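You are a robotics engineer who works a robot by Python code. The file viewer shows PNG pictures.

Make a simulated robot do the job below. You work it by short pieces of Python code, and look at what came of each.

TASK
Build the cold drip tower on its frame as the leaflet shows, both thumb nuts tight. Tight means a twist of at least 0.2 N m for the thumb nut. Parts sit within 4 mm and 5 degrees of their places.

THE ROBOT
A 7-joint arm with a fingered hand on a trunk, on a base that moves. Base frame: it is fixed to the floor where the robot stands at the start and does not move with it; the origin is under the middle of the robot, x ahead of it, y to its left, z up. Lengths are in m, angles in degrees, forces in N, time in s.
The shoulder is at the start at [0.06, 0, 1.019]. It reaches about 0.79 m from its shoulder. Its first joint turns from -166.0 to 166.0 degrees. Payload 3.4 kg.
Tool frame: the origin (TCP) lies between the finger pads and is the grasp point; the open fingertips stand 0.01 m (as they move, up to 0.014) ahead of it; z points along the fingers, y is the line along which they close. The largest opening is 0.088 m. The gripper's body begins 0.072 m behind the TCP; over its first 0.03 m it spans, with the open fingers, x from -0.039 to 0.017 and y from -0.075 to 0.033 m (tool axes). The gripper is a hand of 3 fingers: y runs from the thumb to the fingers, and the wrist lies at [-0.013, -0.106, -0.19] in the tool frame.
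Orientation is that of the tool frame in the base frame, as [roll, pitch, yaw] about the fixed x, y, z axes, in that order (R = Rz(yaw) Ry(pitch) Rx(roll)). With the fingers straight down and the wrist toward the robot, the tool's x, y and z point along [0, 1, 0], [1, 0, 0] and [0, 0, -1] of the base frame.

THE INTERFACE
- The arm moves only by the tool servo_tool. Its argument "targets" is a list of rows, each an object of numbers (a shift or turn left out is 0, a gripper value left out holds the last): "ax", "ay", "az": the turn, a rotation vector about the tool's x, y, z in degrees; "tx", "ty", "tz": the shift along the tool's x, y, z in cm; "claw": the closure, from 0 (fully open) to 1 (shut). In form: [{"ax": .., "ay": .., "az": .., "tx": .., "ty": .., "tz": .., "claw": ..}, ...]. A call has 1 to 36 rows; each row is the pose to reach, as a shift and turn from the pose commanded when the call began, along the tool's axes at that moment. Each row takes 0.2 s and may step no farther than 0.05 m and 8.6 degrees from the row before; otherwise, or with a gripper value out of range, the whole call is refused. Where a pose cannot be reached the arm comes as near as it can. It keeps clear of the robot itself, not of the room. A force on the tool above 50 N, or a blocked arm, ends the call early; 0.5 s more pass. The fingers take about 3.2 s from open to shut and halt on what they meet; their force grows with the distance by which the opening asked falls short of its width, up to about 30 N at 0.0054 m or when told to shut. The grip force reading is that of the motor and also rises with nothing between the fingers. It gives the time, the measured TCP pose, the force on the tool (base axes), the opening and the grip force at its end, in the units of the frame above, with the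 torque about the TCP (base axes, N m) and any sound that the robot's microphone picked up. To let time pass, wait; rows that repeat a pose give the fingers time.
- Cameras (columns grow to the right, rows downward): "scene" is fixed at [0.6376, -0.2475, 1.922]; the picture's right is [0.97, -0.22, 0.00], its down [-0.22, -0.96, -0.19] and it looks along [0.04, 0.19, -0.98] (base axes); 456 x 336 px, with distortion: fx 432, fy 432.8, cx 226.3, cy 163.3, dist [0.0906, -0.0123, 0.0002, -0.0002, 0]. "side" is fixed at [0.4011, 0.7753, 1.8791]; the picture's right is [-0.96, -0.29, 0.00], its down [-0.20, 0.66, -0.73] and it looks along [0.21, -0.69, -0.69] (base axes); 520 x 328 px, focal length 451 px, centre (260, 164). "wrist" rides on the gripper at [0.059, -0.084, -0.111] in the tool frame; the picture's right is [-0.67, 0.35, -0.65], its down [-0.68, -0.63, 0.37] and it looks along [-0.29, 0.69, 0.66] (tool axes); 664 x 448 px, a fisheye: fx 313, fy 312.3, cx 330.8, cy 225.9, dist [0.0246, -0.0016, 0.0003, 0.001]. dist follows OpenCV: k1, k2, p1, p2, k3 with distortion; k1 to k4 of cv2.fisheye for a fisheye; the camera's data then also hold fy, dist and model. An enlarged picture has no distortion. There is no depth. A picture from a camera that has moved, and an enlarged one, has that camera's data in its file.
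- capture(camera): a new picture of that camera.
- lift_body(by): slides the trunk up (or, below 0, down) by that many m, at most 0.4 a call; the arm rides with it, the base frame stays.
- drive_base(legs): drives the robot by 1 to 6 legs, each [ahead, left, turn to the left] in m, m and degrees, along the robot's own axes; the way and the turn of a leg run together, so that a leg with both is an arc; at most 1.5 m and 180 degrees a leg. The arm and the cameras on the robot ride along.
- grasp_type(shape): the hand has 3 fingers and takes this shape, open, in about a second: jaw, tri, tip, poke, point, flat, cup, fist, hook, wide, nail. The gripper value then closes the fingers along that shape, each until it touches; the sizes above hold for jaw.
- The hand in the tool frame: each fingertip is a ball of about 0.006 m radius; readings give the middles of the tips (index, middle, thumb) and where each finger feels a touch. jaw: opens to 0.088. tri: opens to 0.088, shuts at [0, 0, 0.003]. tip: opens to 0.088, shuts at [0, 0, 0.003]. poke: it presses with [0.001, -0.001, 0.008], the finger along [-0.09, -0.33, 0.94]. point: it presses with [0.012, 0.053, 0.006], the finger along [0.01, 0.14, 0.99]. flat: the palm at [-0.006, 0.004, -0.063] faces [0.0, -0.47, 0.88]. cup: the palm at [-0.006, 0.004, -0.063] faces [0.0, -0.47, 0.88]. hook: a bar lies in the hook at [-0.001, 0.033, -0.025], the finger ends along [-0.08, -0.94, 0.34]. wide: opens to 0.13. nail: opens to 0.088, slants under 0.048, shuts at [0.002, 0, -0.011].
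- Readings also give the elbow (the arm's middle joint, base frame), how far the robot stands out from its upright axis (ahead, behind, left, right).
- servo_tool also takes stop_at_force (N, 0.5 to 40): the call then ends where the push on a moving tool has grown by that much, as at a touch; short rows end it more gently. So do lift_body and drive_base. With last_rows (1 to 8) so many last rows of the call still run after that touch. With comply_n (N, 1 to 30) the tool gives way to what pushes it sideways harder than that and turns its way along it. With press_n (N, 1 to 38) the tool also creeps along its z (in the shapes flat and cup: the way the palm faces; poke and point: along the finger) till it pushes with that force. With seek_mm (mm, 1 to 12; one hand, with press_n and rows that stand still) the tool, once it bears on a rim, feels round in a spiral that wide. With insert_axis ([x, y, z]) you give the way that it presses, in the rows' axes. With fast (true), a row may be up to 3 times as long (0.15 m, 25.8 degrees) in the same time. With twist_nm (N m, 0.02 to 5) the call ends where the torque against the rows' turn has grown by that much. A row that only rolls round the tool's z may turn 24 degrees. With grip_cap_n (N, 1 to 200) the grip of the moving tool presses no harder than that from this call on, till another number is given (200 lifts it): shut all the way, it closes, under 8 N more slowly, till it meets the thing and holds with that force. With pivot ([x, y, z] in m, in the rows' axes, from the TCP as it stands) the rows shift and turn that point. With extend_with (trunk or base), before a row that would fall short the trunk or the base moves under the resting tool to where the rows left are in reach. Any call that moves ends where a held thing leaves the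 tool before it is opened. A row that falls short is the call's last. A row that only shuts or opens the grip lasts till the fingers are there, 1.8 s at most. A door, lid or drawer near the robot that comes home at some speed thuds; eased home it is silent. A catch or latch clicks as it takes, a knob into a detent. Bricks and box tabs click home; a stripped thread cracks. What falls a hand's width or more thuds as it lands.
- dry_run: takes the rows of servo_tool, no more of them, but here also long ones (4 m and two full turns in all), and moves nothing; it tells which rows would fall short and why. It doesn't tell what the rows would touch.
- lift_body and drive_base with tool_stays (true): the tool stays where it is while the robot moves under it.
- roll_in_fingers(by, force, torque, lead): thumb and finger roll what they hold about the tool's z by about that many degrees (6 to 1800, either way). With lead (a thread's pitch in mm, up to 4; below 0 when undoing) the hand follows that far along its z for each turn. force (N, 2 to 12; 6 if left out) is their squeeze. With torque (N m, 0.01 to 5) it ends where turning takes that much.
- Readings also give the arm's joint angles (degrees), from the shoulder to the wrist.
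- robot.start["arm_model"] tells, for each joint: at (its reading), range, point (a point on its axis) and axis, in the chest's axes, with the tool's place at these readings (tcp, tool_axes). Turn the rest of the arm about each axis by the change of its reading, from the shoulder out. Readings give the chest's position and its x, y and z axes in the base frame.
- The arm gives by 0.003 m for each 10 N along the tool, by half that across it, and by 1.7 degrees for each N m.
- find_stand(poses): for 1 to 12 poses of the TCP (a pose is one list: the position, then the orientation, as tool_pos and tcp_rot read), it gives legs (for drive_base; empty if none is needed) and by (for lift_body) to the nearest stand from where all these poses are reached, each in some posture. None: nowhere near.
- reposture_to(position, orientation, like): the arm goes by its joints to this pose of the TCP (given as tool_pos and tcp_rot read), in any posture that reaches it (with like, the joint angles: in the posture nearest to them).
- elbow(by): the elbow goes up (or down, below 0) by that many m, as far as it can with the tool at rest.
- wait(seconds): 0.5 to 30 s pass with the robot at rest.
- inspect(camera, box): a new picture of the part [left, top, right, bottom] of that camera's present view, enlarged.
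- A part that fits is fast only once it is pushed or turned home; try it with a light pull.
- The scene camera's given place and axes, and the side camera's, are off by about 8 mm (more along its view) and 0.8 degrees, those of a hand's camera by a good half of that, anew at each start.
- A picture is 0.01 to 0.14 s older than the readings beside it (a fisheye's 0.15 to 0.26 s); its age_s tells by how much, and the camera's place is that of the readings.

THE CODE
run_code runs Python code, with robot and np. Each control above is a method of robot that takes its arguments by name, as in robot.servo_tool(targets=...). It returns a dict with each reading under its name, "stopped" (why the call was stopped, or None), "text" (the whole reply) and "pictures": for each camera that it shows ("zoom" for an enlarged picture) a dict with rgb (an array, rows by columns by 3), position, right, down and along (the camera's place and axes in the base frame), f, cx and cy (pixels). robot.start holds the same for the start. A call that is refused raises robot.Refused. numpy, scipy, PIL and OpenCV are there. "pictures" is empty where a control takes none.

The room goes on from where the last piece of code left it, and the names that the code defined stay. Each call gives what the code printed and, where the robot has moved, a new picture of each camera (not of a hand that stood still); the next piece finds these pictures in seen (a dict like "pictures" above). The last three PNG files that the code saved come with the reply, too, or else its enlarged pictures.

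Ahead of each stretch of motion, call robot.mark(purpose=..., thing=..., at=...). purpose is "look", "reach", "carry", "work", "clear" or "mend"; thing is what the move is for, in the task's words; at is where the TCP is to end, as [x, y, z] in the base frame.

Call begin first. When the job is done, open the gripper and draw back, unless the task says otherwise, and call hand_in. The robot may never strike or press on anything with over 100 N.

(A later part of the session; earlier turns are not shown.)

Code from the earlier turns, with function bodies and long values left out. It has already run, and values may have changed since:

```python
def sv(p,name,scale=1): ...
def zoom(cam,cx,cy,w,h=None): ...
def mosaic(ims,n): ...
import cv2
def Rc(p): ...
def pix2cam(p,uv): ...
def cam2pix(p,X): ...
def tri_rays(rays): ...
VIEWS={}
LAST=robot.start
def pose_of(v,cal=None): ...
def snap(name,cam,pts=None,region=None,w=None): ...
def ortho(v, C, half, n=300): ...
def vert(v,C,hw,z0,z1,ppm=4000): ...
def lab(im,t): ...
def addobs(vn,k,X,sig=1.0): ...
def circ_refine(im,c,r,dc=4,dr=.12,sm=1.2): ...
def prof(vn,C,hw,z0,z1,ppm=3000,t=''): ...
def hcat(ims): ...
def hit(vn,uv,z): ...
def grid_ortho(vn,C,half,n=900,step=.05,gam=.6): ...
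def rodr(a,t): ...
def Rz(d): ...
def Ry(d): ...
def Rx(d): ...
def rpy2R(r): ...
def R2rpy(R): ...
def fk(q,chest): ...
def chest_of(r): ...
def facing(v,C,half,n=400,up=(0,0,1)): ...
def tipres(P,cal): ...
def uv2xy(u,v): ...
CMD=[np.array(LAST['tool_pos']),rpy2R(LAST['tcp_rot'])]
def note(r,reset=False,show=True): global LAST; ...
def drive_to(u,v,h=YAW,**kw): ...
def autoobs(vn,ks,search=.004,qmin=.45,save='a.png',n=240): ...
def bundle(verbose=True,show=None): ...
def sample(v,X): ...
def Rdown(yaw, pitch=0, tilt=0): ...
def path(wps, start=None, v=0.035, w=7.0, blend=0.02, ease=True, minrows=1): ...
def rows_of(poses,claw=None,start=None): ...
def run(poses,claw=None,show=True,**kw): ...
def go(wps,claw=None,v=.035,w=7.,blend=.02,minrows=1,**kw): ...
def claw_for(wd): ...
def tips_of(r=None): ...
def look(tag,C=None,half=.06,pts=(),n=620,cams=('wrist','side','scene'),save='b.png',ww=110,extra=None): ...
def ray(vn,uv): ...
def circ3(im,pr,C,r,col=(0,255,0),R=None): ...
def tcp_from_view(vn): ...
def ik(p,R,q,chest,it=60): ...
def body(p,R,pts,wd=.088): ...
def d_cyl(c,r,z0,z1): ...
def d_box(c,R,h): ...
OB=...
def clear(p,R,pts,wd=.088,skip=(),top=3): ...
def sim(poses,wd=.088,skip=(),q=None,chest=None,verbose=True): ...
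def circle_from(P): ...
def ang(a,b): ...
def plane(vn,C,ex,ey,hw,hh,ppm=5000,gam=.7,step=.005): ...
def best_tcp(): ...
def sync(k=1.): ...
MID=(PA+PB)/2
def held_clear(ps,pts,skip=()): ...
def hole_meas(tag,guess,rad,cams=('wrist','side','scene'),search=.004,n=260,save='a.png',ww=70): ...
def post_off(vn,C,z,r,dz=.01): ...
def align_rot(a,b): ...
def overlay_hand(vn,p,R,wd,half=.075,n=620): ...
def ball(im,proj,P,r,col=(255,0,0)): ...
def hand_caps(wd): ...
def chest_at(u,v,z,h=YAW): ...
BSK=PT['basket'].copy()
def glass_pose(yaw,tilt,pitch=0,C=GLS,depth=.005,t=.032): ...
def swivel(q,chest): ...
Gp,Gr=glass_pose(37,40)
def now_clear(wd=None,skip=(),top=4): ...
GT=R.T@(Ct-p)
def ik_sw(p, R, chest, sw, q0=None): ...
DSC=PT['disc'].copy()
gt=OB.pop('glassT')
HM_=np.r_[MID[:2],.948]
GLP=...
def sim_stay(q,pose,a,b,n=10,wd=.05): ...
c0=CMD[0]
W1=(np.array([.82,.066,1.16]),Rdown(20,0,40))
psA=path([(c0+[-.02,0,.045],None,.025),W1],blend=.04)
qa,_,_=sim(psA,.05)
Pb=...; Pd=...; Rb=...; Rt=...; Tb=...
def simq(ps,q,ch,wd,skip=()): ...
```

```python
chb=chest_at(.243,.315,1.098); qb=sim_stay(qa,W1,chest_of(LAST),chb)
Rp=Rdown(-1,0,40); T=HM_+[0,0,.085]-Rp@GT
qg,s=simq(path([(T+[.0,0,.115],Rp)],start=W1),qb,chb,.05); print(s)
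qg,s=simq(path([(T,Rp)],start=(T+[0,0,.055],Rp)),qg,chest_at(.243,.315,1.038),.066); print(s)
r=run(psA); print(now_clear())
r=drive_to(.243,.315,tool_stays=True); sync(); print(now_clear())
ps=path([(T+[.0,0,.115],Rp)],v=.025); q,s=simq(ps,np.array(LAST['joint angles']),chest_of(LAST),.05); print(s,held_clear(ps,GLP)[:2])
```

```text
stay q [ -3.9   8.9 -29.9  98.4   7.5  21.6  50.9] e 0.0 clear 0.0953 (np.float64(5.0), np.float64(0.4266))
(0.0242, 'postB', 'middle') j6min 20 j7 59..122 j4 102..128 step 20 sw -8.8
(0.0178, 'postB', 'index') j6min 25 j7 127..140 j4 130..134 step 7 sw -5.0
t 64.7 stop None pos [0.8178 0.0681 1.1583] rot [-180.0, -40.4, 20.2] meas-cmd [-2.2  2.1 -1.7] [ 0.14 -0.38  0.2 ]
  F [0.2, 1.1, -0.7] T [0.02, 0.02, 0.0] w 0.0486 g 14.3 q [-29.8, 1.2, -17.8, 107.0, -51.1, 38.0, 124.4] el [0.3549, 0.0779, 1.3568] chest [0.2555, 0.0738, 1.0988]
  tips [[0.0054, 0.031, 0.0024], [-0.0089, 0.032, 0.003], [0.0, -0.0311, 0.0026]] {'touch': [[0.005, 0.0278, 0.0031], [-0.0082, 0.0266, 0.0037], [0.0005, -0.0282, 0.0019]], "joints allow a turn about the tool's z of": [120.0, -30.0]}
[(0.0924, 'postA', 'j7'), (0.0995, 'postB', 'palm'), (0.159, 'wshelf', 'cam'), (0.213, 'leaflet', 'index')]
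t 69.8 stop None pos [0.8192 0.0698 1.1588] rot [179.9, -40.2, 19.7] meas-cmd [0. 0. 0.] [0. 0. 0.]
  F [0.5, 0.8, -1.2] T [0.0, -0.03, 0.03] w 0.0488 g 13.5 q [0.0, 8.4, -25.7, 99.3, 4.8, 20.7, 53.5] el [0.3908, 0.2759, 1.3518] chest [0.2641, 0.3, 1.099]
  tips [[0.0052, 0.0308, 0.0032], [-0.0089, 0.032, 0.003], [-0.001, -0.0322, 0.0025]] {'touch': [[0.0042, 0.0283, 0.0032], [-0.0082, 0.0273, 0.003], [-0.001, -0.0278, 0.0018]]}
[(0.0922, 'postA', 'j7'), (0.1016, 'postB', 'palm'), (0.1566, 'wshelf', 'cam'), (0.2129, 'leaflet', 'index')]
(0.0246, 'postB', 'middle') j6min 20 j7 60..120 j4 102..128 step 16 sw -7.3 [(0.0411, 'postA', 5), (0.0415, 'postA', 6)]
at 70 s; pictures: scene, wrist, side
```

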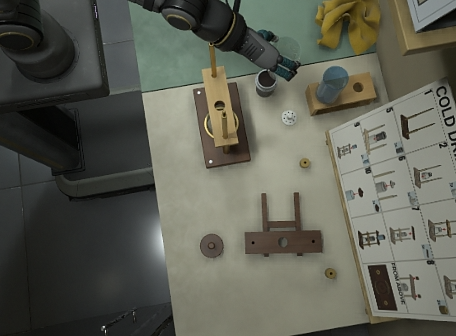

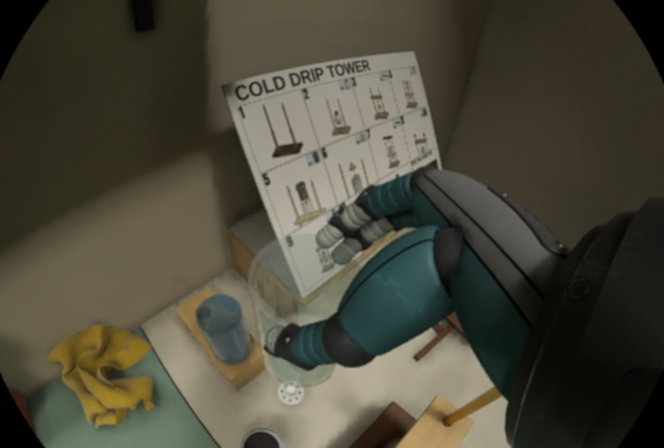

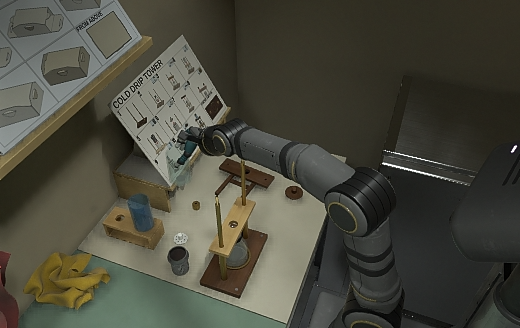

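```python
r=run(ps); print(now_clear())
if now_clear()[0][0]>.018:
    r=note(robot.lift_body(by=-.06),reset=True); sync(); print(now_clear())
p,R=best_tcp(); Ct=p+R@GT
look('17',C=Ct+[0,0,-.07],half=.09,ww=170,pts=[Ct,HM_],extra=lambda im,pr:(circ3(im,pr,Ct,.028),circ3(im,pr,Ct-[0,0,.085],.028),circ3(im,pr,HM_,.0125,(0,255,255))))
def gam(im,g=.7): return np.ascontiguousarray(np.clip(255*(im/255.)**g,0,255).astype(np.uint8))
def stretch(im):
    im=im.astype(float); lo,hi=np.percentile(im,[2,99]); return np.ascontiguousarray(np.clip((im-lo)/(hi-lo)*255,0,255).astype(np.uint8))
def circ_views(tag,items,cams='WDS',n=420,margin=.008):
    ims=[]
    for C,rs in items:
        for c in cams:
            half=max(rs)+margin; im=stretch(ortho(VIEWS[c+tag],C,half,n)); s=n/2/half
            for r_ in rs:
                for a in np.linspace(0,2*np.pi,24,endpoint=False): cv2.circle(im,(int((n/2-.5+r_*s*np.cos(a))*16),int((n/2-.5+r_*s*np.sin(a))*16)),14,(255,0,0),-1,cv2.LINE_AA,4)
            ims.append(lab(im,c+tag+' %.3f'%C[2]))
    return mosaic(ims,len(cams))
sv(circ_views('17',[(Ct,[.028]),(Ct-[0,0,.085],[.028,.0115])],n=520),'a.png')
sv(hcat([prof(vn,MID,.045,.92,Ct[2]+.03,4000) for vn in ('W17','D17','S17')]),'c.png'); print(Ct,MID)
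```

```text
t 71.8 stop None pos [0.6866 0.0702 1.1411] rot [179.9, -40.3, -0.8] meas-cmd [-1.2  0.3  0.1] [-0.08 -0.3   0.14]
  F [1.0, -0.3, -1.6] T [-0.01, -0.01, 0.05] w 0.0492 g 14.4 q [0.0, -17.6, -20.2, 127.7, -56.9, 30.6, 120.1] el [0.2767, 0.2892, 1.3575] chest [0.2638, 0.3, 1.099]
  tips [[0.0052, 0.0308, 0.0032], [-0.0089, 0.032, 0.003], [0.0007, -0.032, 0.0021]] {'touch': [[0.0042, 0.0279, 0.003], [-0.0092, 0.0271, 0.0026], [-0.0003, -0.0286, 0.0017]], "joints allow a turn about the tool's z of": [150.0, -20.0]}
[(0.0276, 'postB', 'middle'), (0.0329, 'postA', 'thumb'), (0.1777, 'lshelf', 'middle'), (0.1947, 'postBl', 'middle')]
t 73.1 stop None pos [0.6877 0.0697 1.0807] rot [180.0, -40.2, -0.7] meas-cmd [0. 0. 0.] [0. 0. 0.]
  F [0.5, 0.8, -0.7] T [-0.02, 0.0, 0.0] w 0.0487 g 13.9 q [-1.2, -17.6, -21.1, 127.5, -57.2, 30.9, 120.1] el [0.2734, 0.2848, 1.2958] chest [0.2642, 0.3, 1.0388]
  tips [[0.0052, 0.0308, 0.0032], [-0.0089, 0.032, 0.003], [-0.0009, -0.033, 0.0015]] {'touch': [[0.0037, 0.0281, 0.0032], [-0.0096, 0.027, 0.003], [-0.0004, -0.0286, 0.0023]]}
[(0.0192, 'postB', 'index'), (0.0297, 'postA', 'thumb'), (0.1173, 'lshelf', 'middle'), (0.1355, 'postBl', 'middle')]
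[0.689  0.0702 1.0888] [0.6893 0.0704 1.1324]
at 73 s; pictures: scene, wrist, side, b.png, a.png, c.png
```

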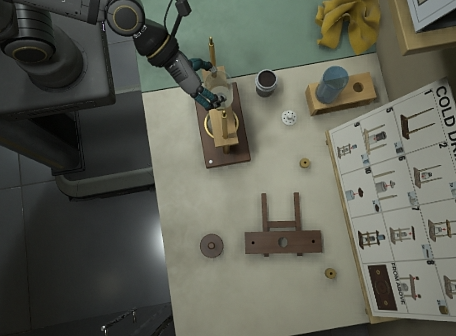

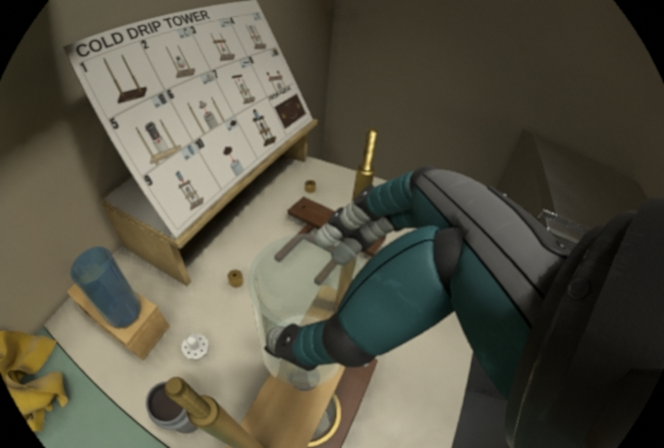

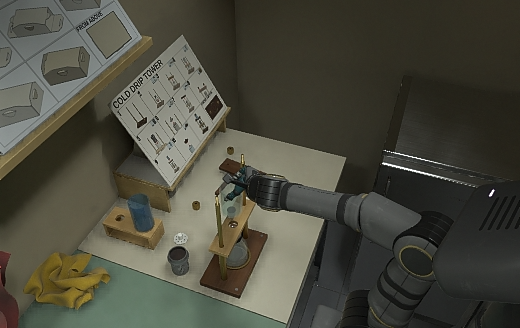

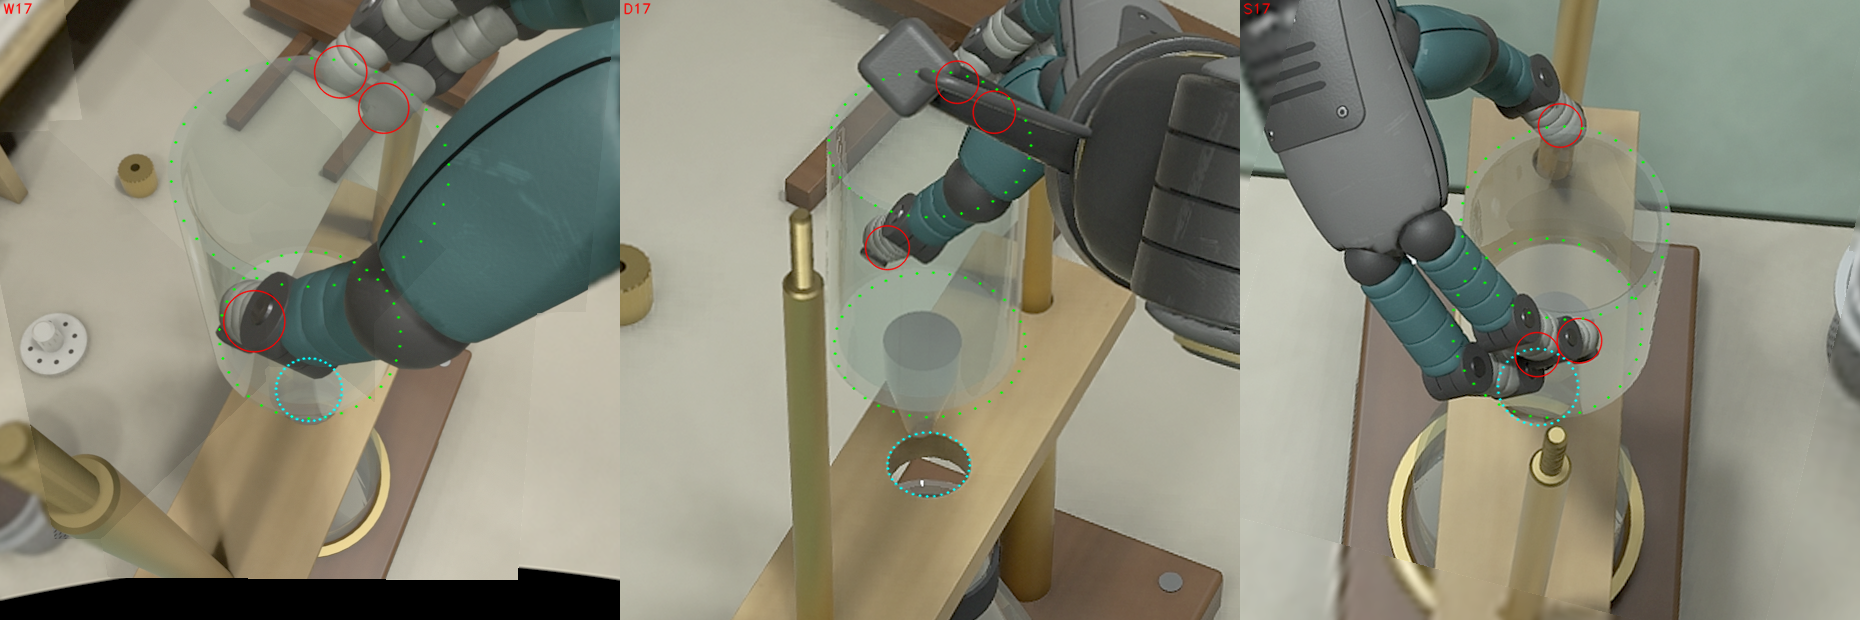

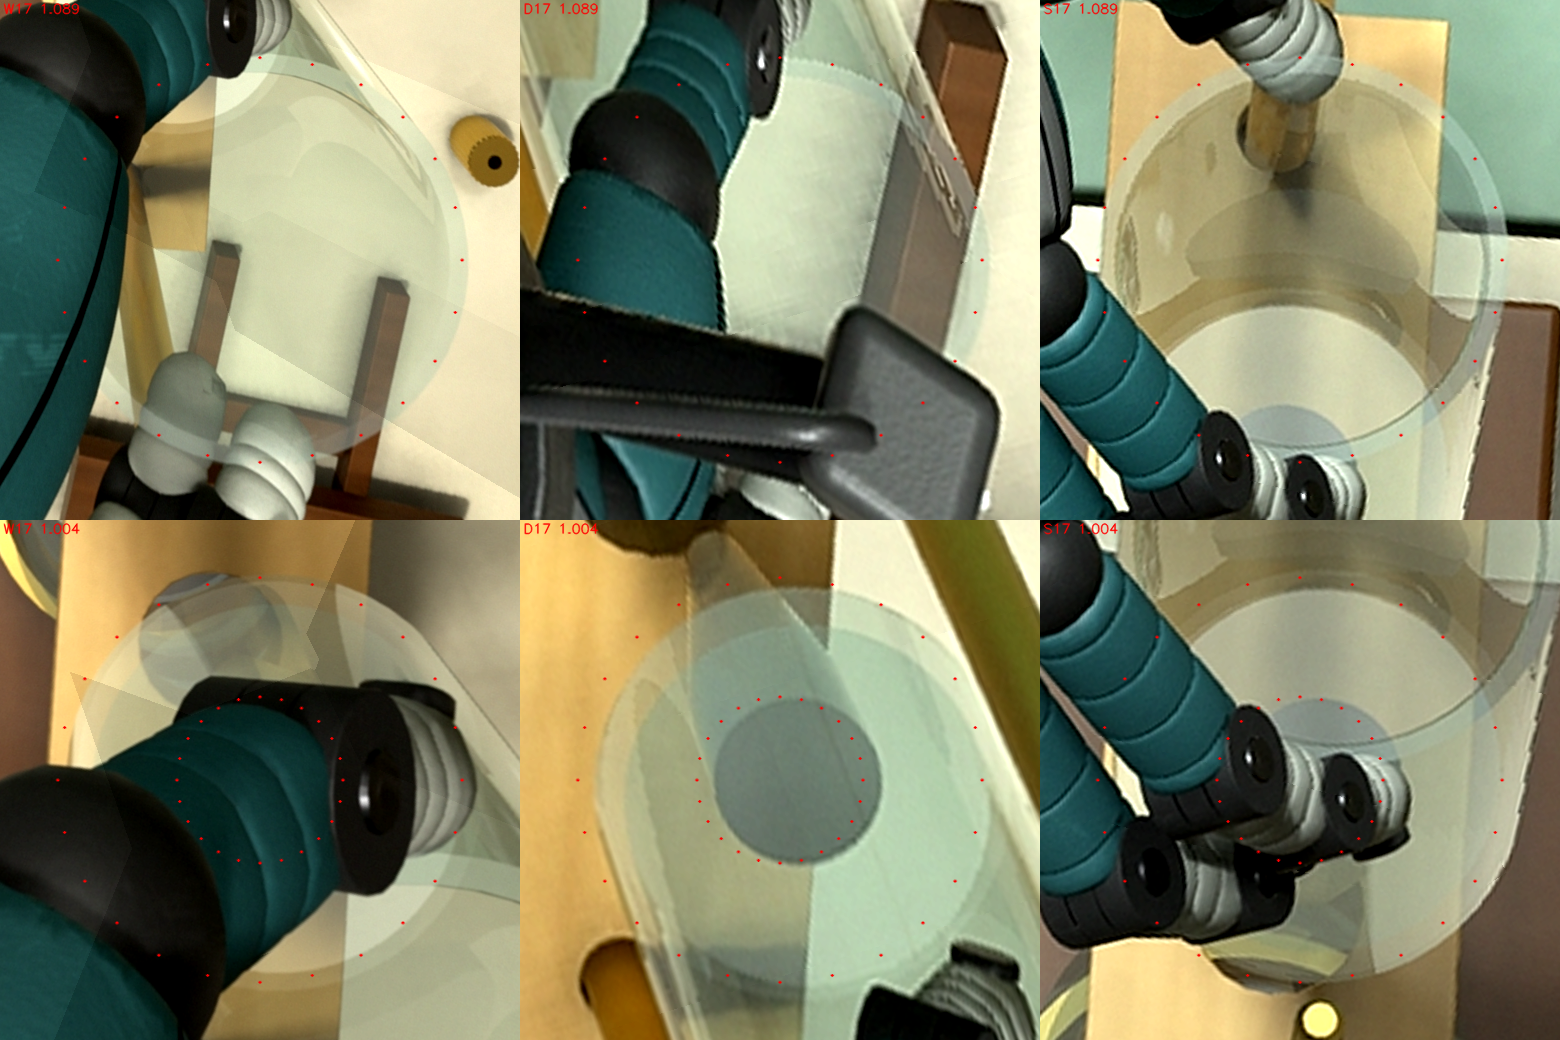

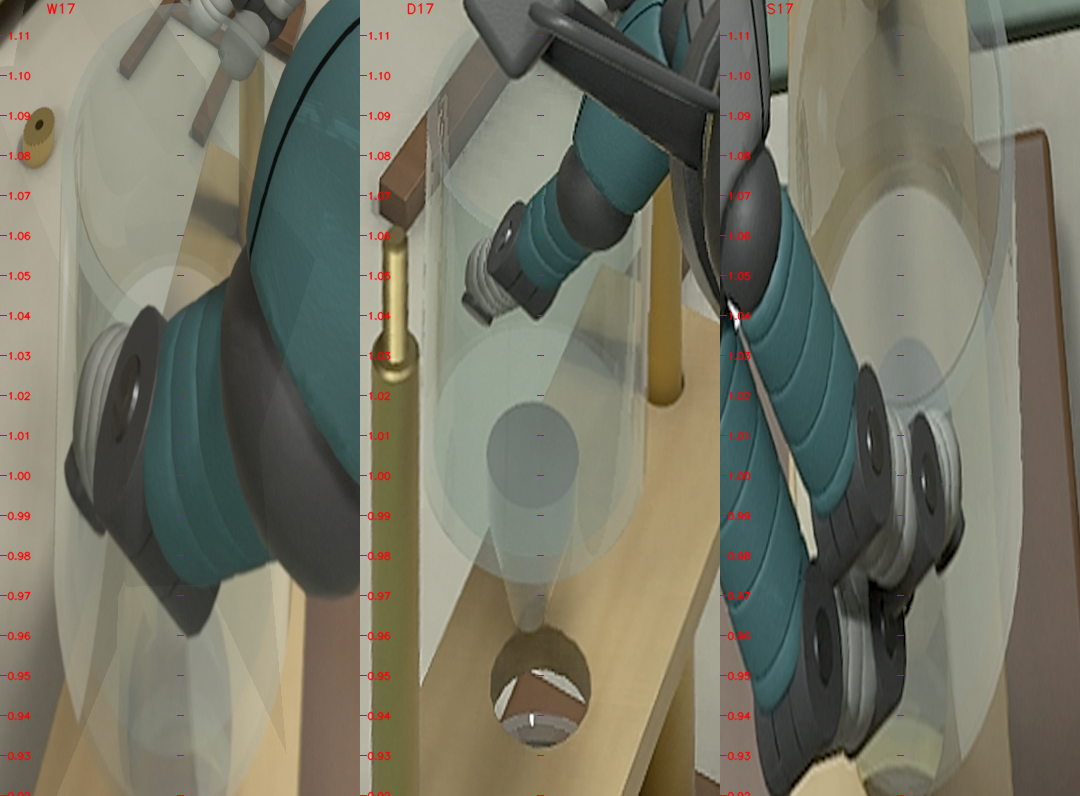

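```python
top=Ct+[.0006,.0003,0]; bot=Ct+[.0024,-.0003,-.085]
dR=align_rot(top-bot,np.array([0,0,1.])); botn=p+dR@(bot-p); dxy=(HM_+[0,.0002,0]-botn)*[1,1,0]; print(dxy)
c0=CMD[0].copy(); Rn=dR@CMD[1]; D=botn[2]-.948+.003
ps=[(c0+dxy*min(1,b/.006)+[0,0,-b],Rn) for b in (.003,.009,.017,.025,.032,.039,.045,.05,D-.005,D-.0025,D)]
sim(ps,.05)
r=run(ps,stop_at_force=4)
p,R=best_tcp(); Ct=p+R@GT; print(Ct)
GTOP=HM_+[0,0,.085]
look('18',C=GTOP+[0,0,-.05],half=.09,ww=170,pts=[GTOP,HM_],extra=lambda im,pr:(circ3(im,pr,GTOP,.028),circ3(im,pr,HM_,.028)))
sv(circ_views('18',[(GTOP,[.028]),(HM_,[.028,.0115])],n=420),'a.png')
```

```text
[-0.0004  0.0001 -0.    ]
rows 11 ik err 0.0 q [  3.3 -12.  -18.7 133.8 -70.9  23.5 136.6] elbow [0.3015 0.2876 1.3006] [(0.0156, 'postA', 'cam', 10), (0.019, 'postB', 'index', 0), (0.0595, 'lshelf', 'middle', 10), (0.0803, 'postBl', 'middle', 10)]
t 76.6 stop stopped in row 11: the force on the tool changed by as much as was asked; the commanded pose now lies on the row's line, as far along as the tool got pos [0.6875 0.0694 1.0252] rot [-179.7, -38.9, -1.0] meas-cmd [0. 0. 0.] [0. 0. 0.]
  F [0.0, -0.4, 1.5] T [-0.08, -0.03, -0.02] w 0.0487 g 14.1 q [3.5, -11.9, -18.1, 133.1, -69.7, 24.1, 135.5] el [0.3005, 0.2865, 1.3011] chest [0.2641, 0.3001, 1.0389]
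  tips [[0.0052, 0.0308, 0.0032], [-0.0089, 0.032, 0.003], [0.0007, -0.0325, 0.0012]] {'touch': [[0.0038, 0.028, 0.0033], [-0.0088, 0.0268, 0.0029], [-0.0006, -0.0287, 0.0012]], "joints allow a turn about the tool's z of": [160.0, -10.0], 'stopped in row 11': "the force on the tool changed by as much as was asked; the commanded pose now lies on the row's line, as far along as the tool got"}
[0.6897 0.0713 1.0328]
at 77 s; pictures: scene, wrist, side, b.png, a.png
```

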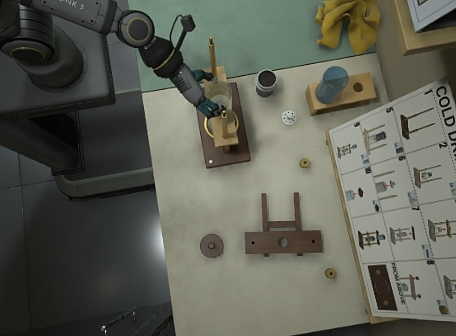

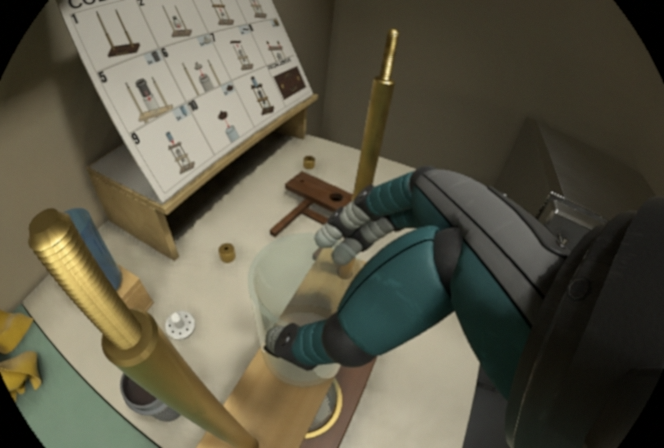

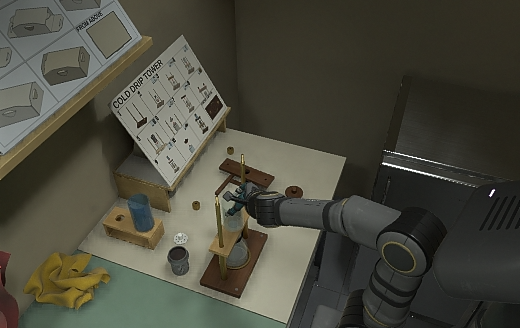

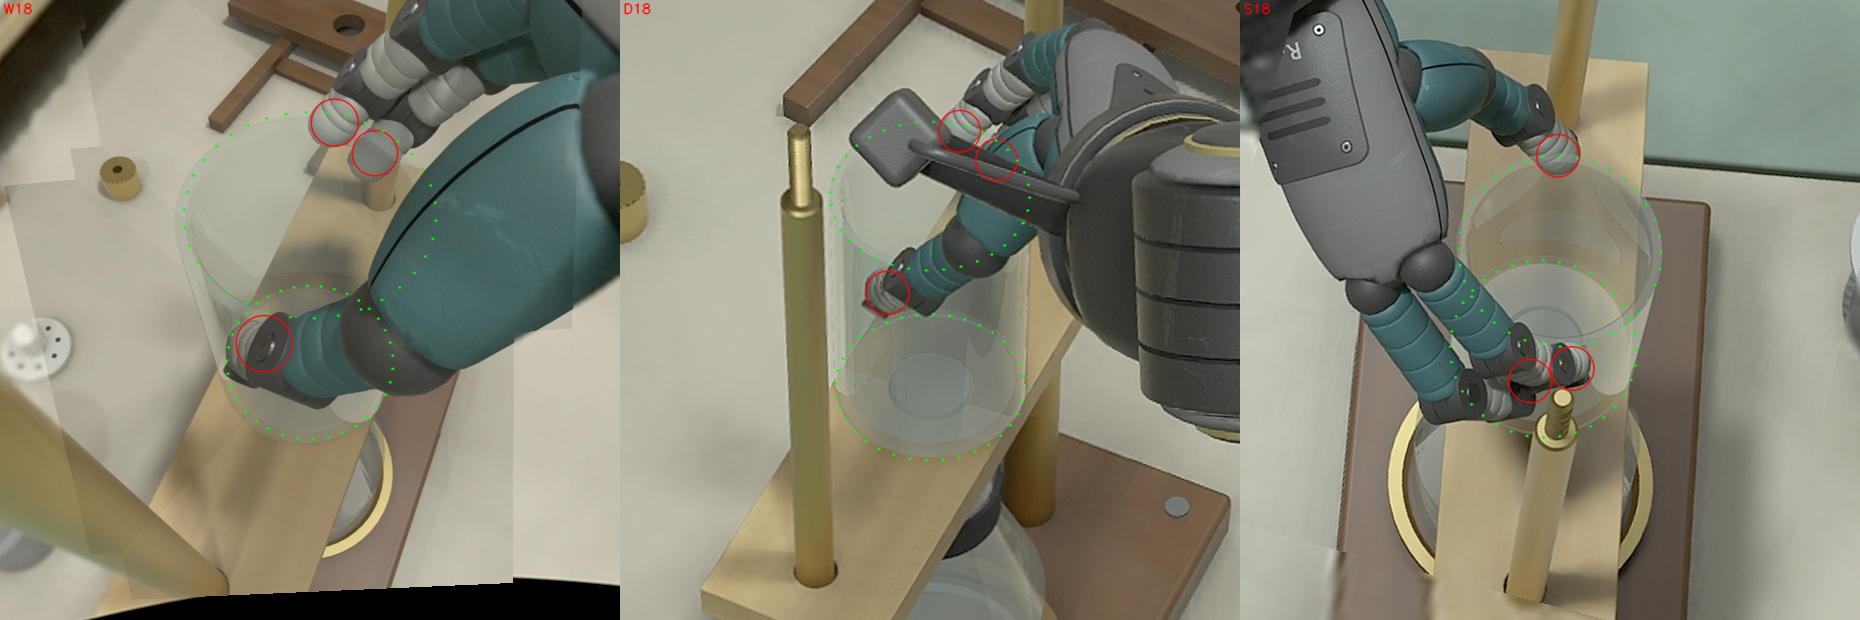

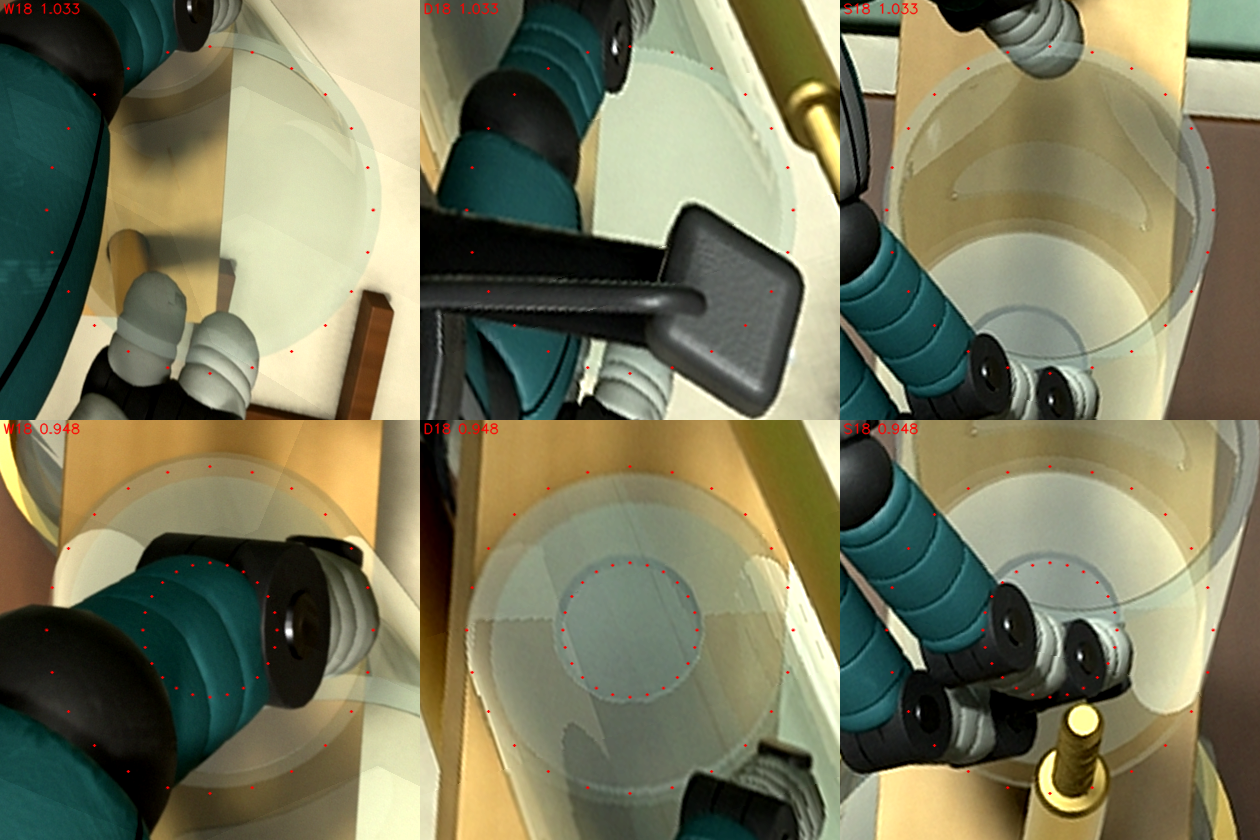

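```python
sync(); OB['glassT']=d_cyl(MID,.028,.948,1.033); c0=CMD[0].copy()
Rb=Rdown(0); Pb=np.r_[BSK[:2],.853]+Rb@[.002,.0,0]
ps=path([(c0+[0,0,.03],None,.015),(c0+[0,0,.115],None,.028),(Pb+[0,-.05,.27],Rdown(0,0,15)),(Pb+[0,0,.12],Rb),(Pb+[0,0,.035],Rb,.022)],blend=.04)
q,s=simq(ps,np.array(LAST['joint angles']),chest_of(LAST),.066,['glassT']); print(s); q,d,e=sim(ps[4:],.066)
assert d>.012 and e<.001
robot.mark(purpose='clear',thing='brewing glass',at=[float(x) for x in c0+[0,0,.115]])
r=run([tuple(CMD)],claw_for(.067),show=False); print(r['width'])
robot.mark(purpose='reach',thing='basket',at=[float(x) for x in Pb])
r=run(ps); print(now_clear())
look('19',C=BSK,half=.06,ww=170,pts=[BSK,GTOP],extra=lambda im,pr:(circ3(im,pr,BSK,.0254),circ3(im,pr,BSK-[0,0,.014],.0293)))
sv(hcat([prof(vn,BSK,.04,.75,.89,5000) for vn in ('W0','W3','W7','D0','W19')]),'a.png')
sv(circ_views('19',[(GTOP,[.028]),(BSK,[.0254])],n=420),'c.png')
```

```text
(0.0183, 'postB', 'index') j6min 25 j7 84..133 j4 65..133 step 14 sw 14.1
rows 15 ik err 0.0 q [-10.8  46.3 -19.6  74.5 -26.6  59.4  97.4] elbow [0.5353 0.3109 1.1956] [(0.0193, 'postB', 'middle', 0), (0.0214, 'postA', 'thumb', 1), (0.0241, 'basket', 'index', 14), (0.0712, 'glassT', 'middle', 0)]
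0.0674
t 82.3 stop None pos [0.8314 0.1413 0.8883] rot [179.9, -0.1, -0.3] meas-cmd [ 0.9 -1.2  0.3] [-0.1 -0.1 -0.3]
  F [-0.1, 0.0, 0.2] T [-0.03, 0.02, -0.01] w 0.0671 g 0.0 q [-10.5, 46.7, -19.4, 74.0, -26.7, 59.6, 97.6] el [0.5353, 0.3095, 1.1929] chest [0.2641, 0.3005, 1.0391]
  tips [[0.0045, 0.0388, 0.0033], [-0.0089, 0.0388, 0.0026], [0.0003, -0.0398, 0.0018]] {"joints allow a turn about the tool's z of": [40.0, -170.0]}
[(0.0251, 'basket', 'middle'), (0.0834, 'lshelf', 'palm'), (0.0842, 'postA', 'fore'), (0.0955, 'tank', 'index')]
at 82 s; pictures: scene, wrist, side, b.png, a.png, c.png
```

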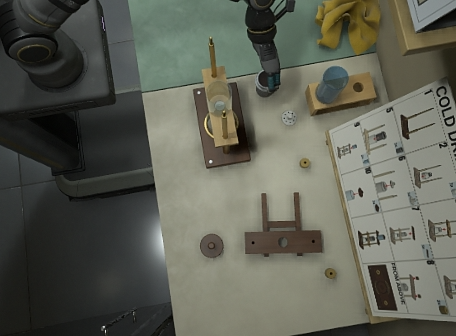

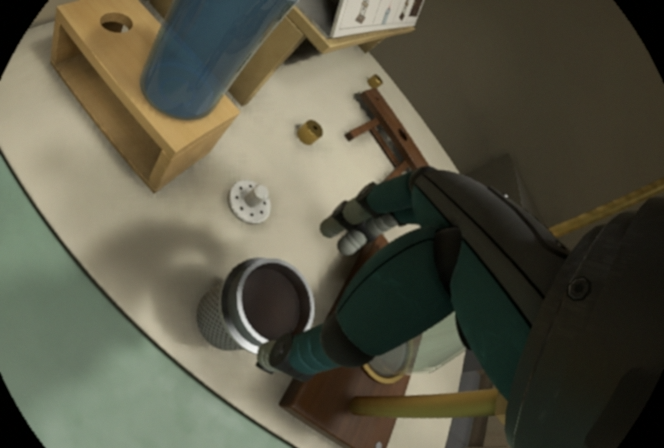

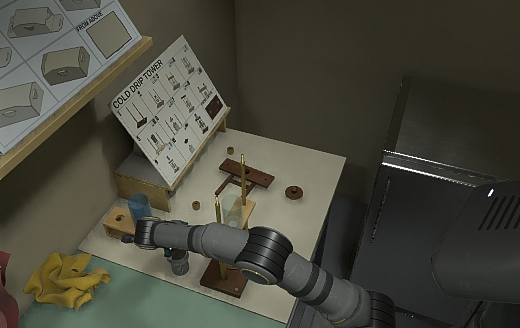

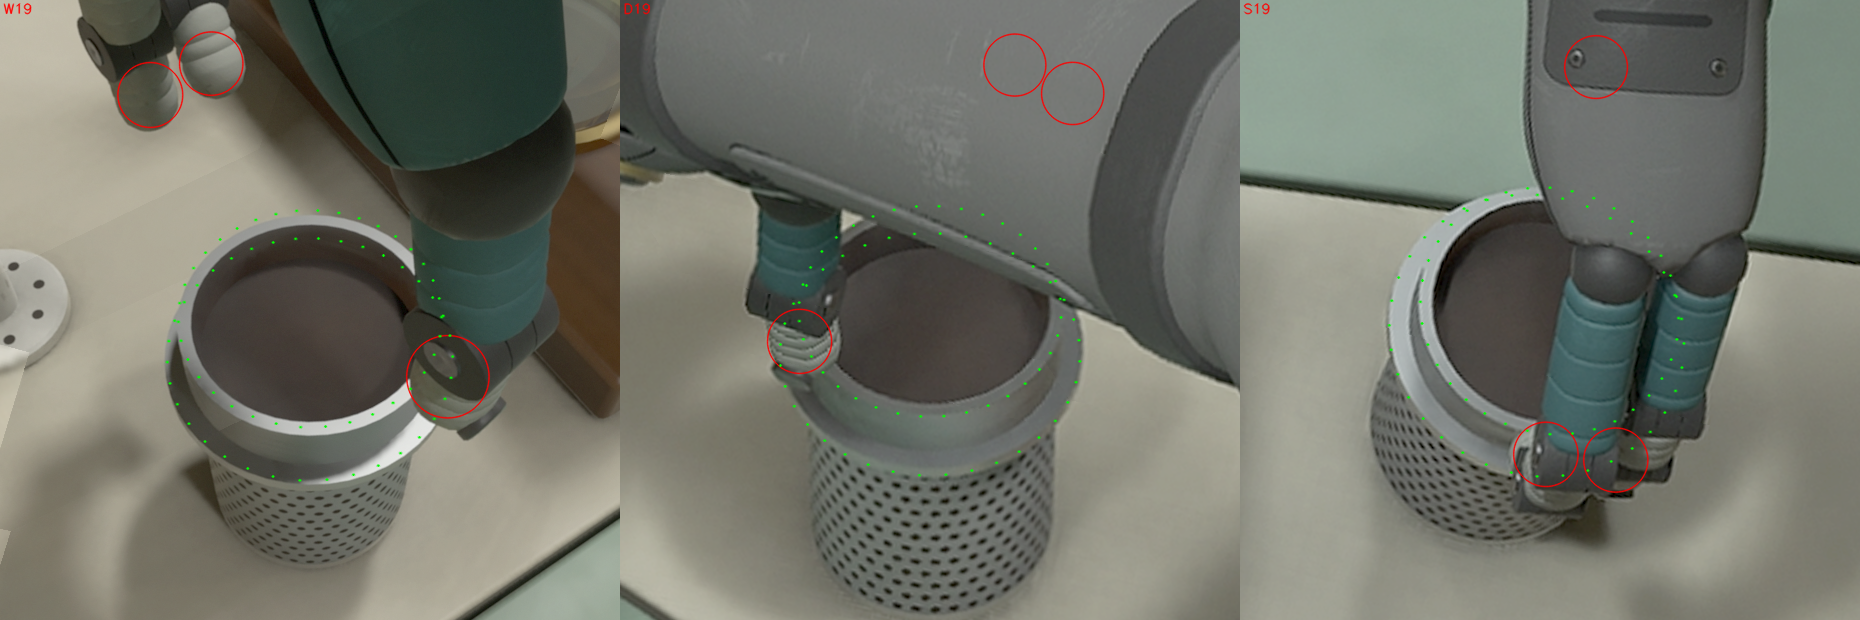

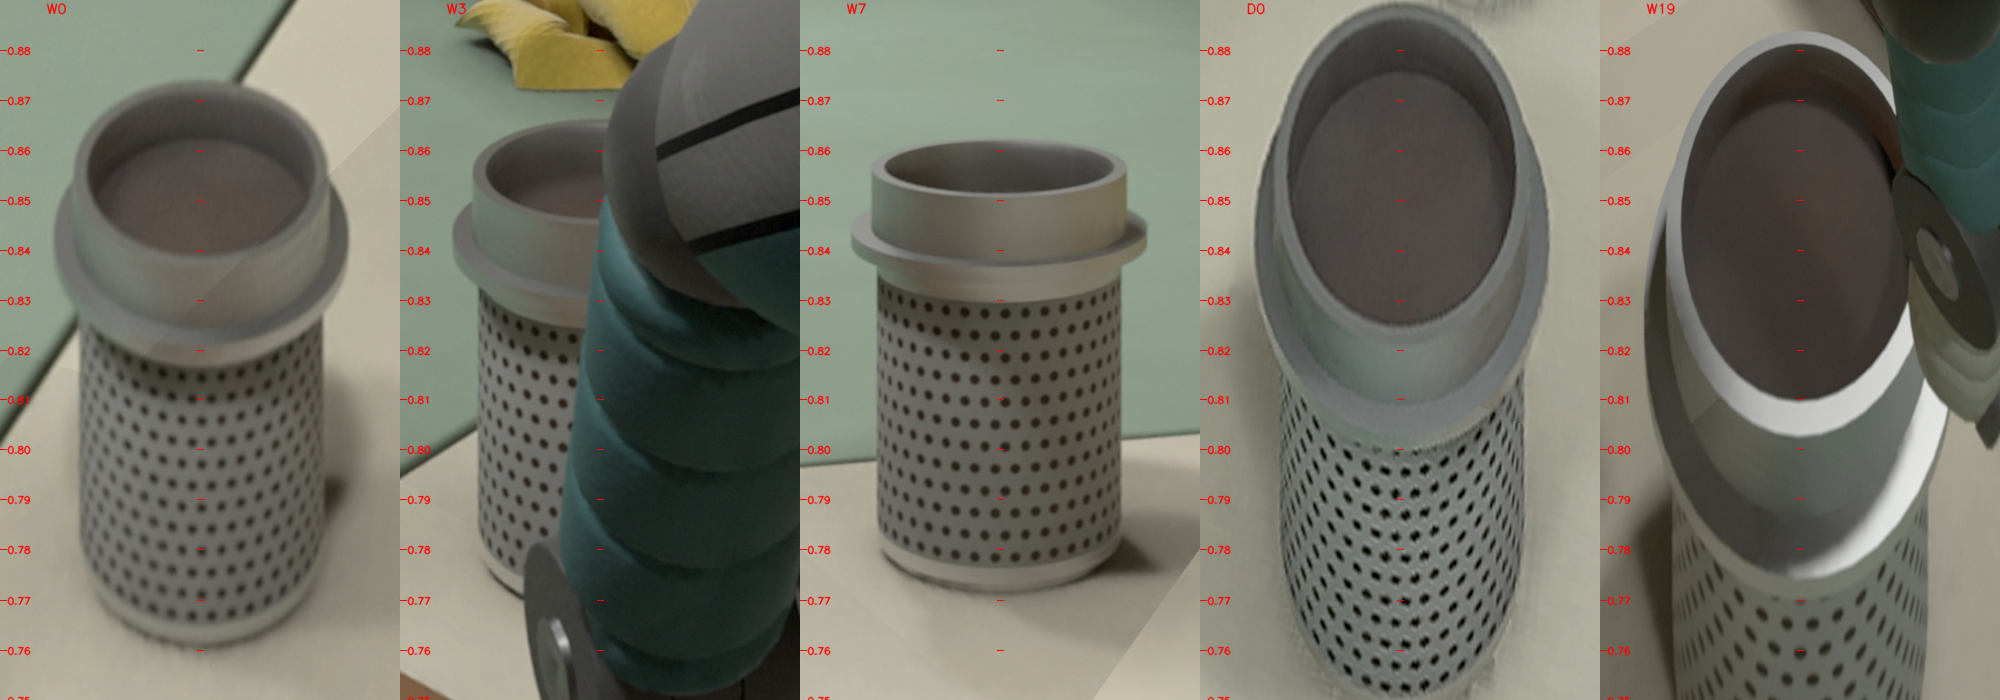

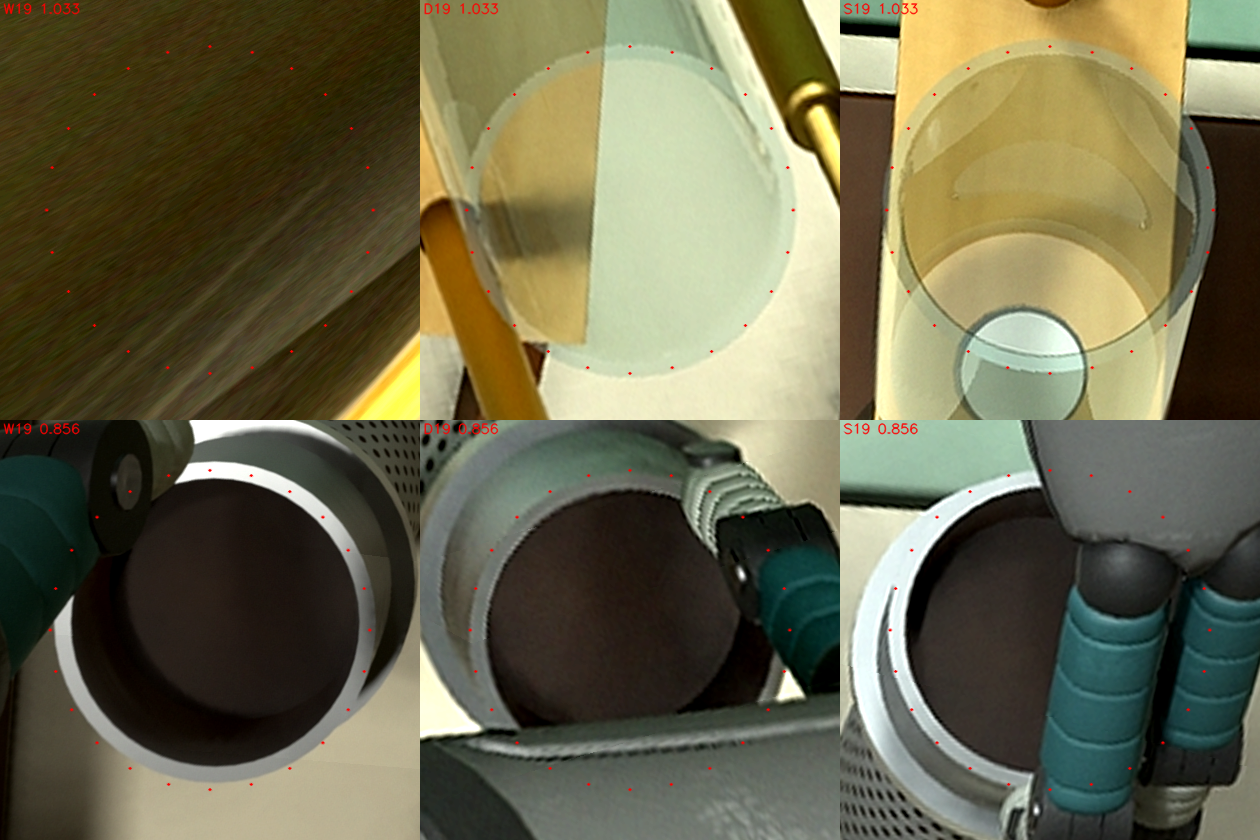

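```python
sync()
Pb=np.r_[BSK[:2],.8537]+Rb@[.002,.0,0]+[.0004,.0006,0]
ps=path([(Pb,Rb)],v=.014); n=len(ps)
r=run(ps+[ps[-1]]*2,[claw_for(.067)]*n+[1,1],grip_cap_n=14)
pg,Rg_=best_tcp(); print(pg,circle_from(LAST['touch']))
look('20',C=BSK,half=.06,ww=170,pts=[BSK],extra=lambda im,pr:(circ3(im,pr,BSK,.0254),))
```

```text
t 85.0 stop None pos [0.8313 0.1425 0.8543] rot [179.8, -0.1, 0.2] meas-cmd [ 0.4 -0.6  0.6] [-0.2 -0.1  0.2]
  F [-0.1, 0.4, 0.1] T [-0.02, 0.01, -0.01] w 0.0434 g 13.9 q [-10.8, 49.8, -19.6, 75.3, -27.0, 55.7, 99.9] el [0.5443, 0.3128, 1.1783] chest [0.2641, 0.3005, 1.0391]
  tips [[0.0053, 0.0279, 0.0041], [-0.0087, 0.0273, 0.0026], [0.0006, -0.0285, 0.003]] {'mean force': [-0.07, 0.37, -0.03], 'touch': [[0.0049, 0.0247, 0.0037], [-0.0078, 0.0244, 0.0028], [0.0, -0.0249, 0.0036]], "joints allow a turn about the tool's z of": [40.0, -170.0]}
[0.8308 0.1433 0.855 ] (array([-0.0009,  0.0002]), np.float64(0.02514377111128546))
at 85 s; pictures: scene, wrist, side, b.png
```

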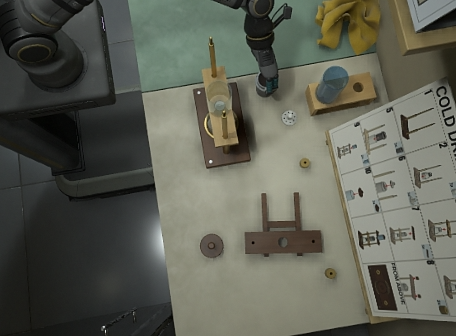

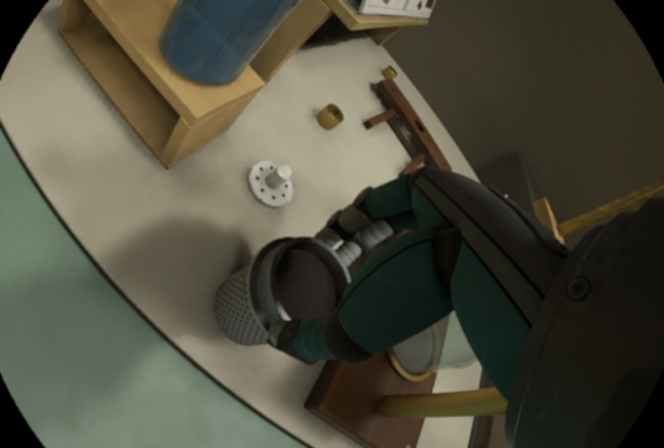

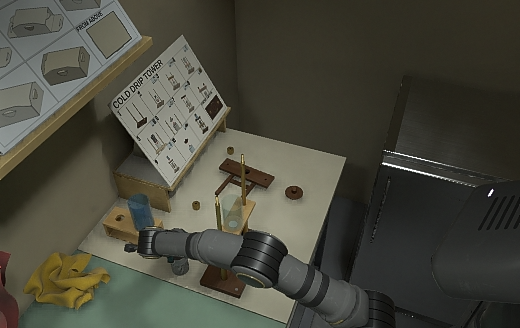

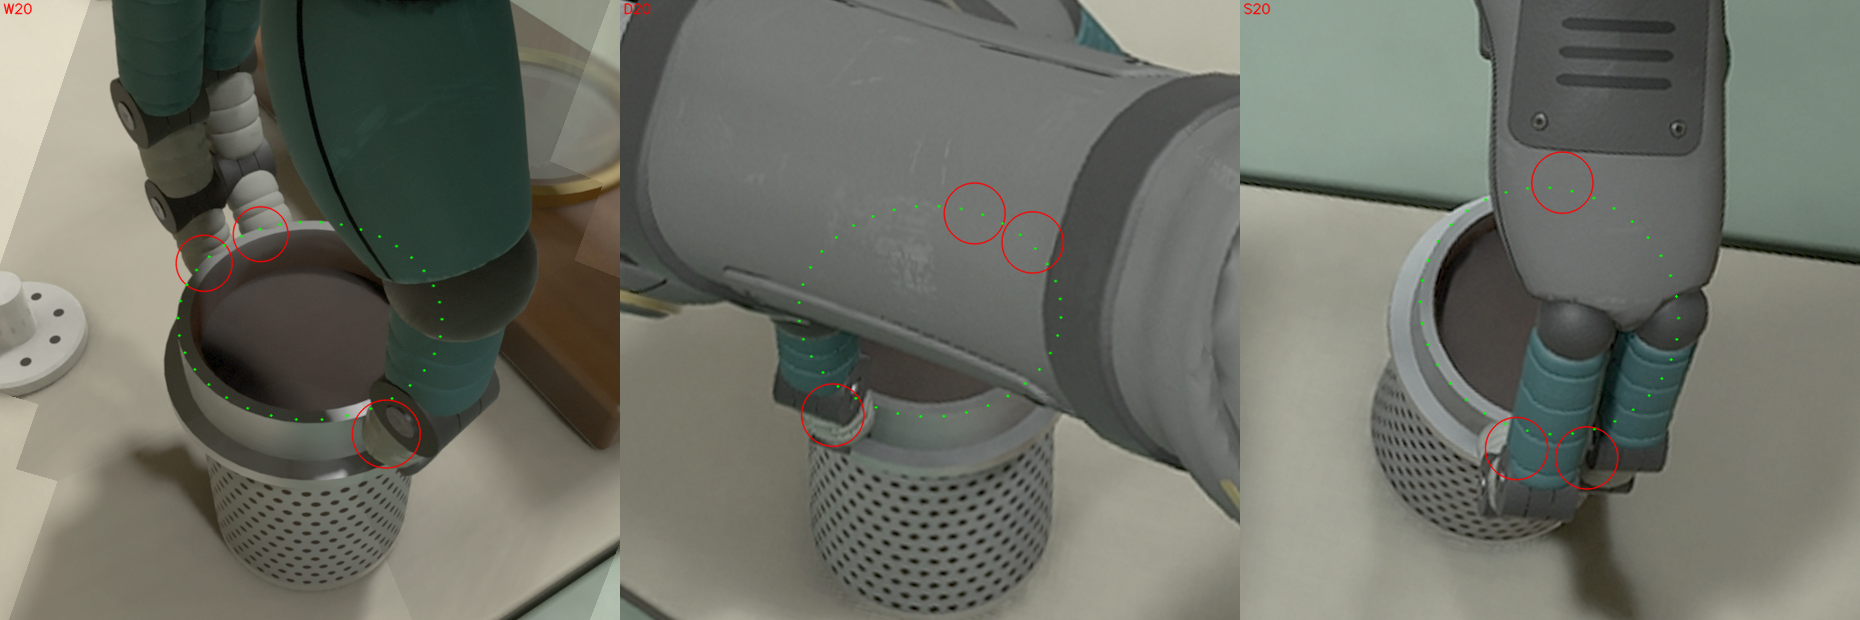

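```python
BT=Rg_.T@(BSK+[0,0,.0005]-pg); Rt=Rdown(70); GTOP=HM_+[.0001,.0005,.085]
T=GTOP+[0,0,.0755+.009]-Rt@BT; sync(); c0=CMD[0].copy()
BP=np.array([BT+[r_*np.cos(a),r_*np.sin(a),z] for a in np.linspace(0,6.28,12) for r_,z in ((.0295,.015),(.0245,.0755))])
ps=path([(c0+[0,0,.04],None,.018),(np.array([.80,.09,1.14]),Rdown(30)),(T+[.03,0,.03],Rt,.025),(T+[0,0,.015],Rt,.018),(T,Rt,.01)],blend=.04)
q,d,e=sim(ps,.044,['basket']); print(held_clear(ps,BP,['basket']))
assert d>.015 and e<.001
robot.mark(purpose='carry',thing='basket',at=[float(x) for x in T-[0,0,.068]])
r=run(ps); OB.pop('basket')
p,R=best_tcp(); Ct=p+R@BT; Cb=p+R@(BT+[0,0,.0735]); print(Ct-GTOP,Cb-GTOP)
look('21',C=GTOP+[0,0,.035],half=.07,ww=170,pts=[GTOP,Ct],extra=lambda im,pr:(circ3(im,pr,Ct,.0254),circ3(im,pr,Cb,.0243),circ3(im,pr,GTOP,.028,(0,255,255))))
sv(circ_views('21',[(Ct,[.0254]),(Cb,[.0243]),(GTOP,[.028])],n=420),'a.png')
```

```text
rows 20 ik err 0.0 q [ 18.6  -4.3 -14.2  99.6  11.9  49.4 -21.7] elbow [0.3344 0.2833 1.3016] [(0.0451, 'postA', 'thumb', 13), (0.0526, 'postB', 'middle', 18), (0.0733, 'glassT', 'middle', 19), (0.0782, 'lshelf', 'palm', 0)]
[(0.009, 'glassT', 19), (0.0135, 'glassT', 18), (0.0217, 'glassT', 17), (0.0304, 'glassT', 16), (0.0366, 'glassT', 15)]
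t 89.4 stop None pos [0.6901 0.0712 1.1154] rot [-179.8, -0.5, 69.8] meas-cmd [ 0.6 -2.1 -0.9] [ 0.54  0.02 -0.2 ]
  F [-0.6, -0.3, -1.3] T [0.0, 0.01, 0.04] w 0.0426 g 13.8 q [18.5, -3.7, -14.9, 99.2, 12.6, 49.7, -22.1] el [0.338, 0.2817, 1.2998] chest [0.2636, 0.3003, 1.0391]
  tips [[0.0053, 0.0279, 0.0041], [-0.0087, 0.0273, 0.0026], [0.0006, -0.0285, 0.003]] {'touch': [[0.0045, 0.0245, 0.0035], [-0.0081, 0.0226, 0.0027], [-0.0002, -0.025, 0.0035]], "joints allow a turn about the tool's z of": [120.0, -90.0]}
[-0.0001 -0.0018  0.0832] [-0.0001 -0.0011  0.0097]
at 89 s; pictures: scene, wrist, side, b.png, a.png
```

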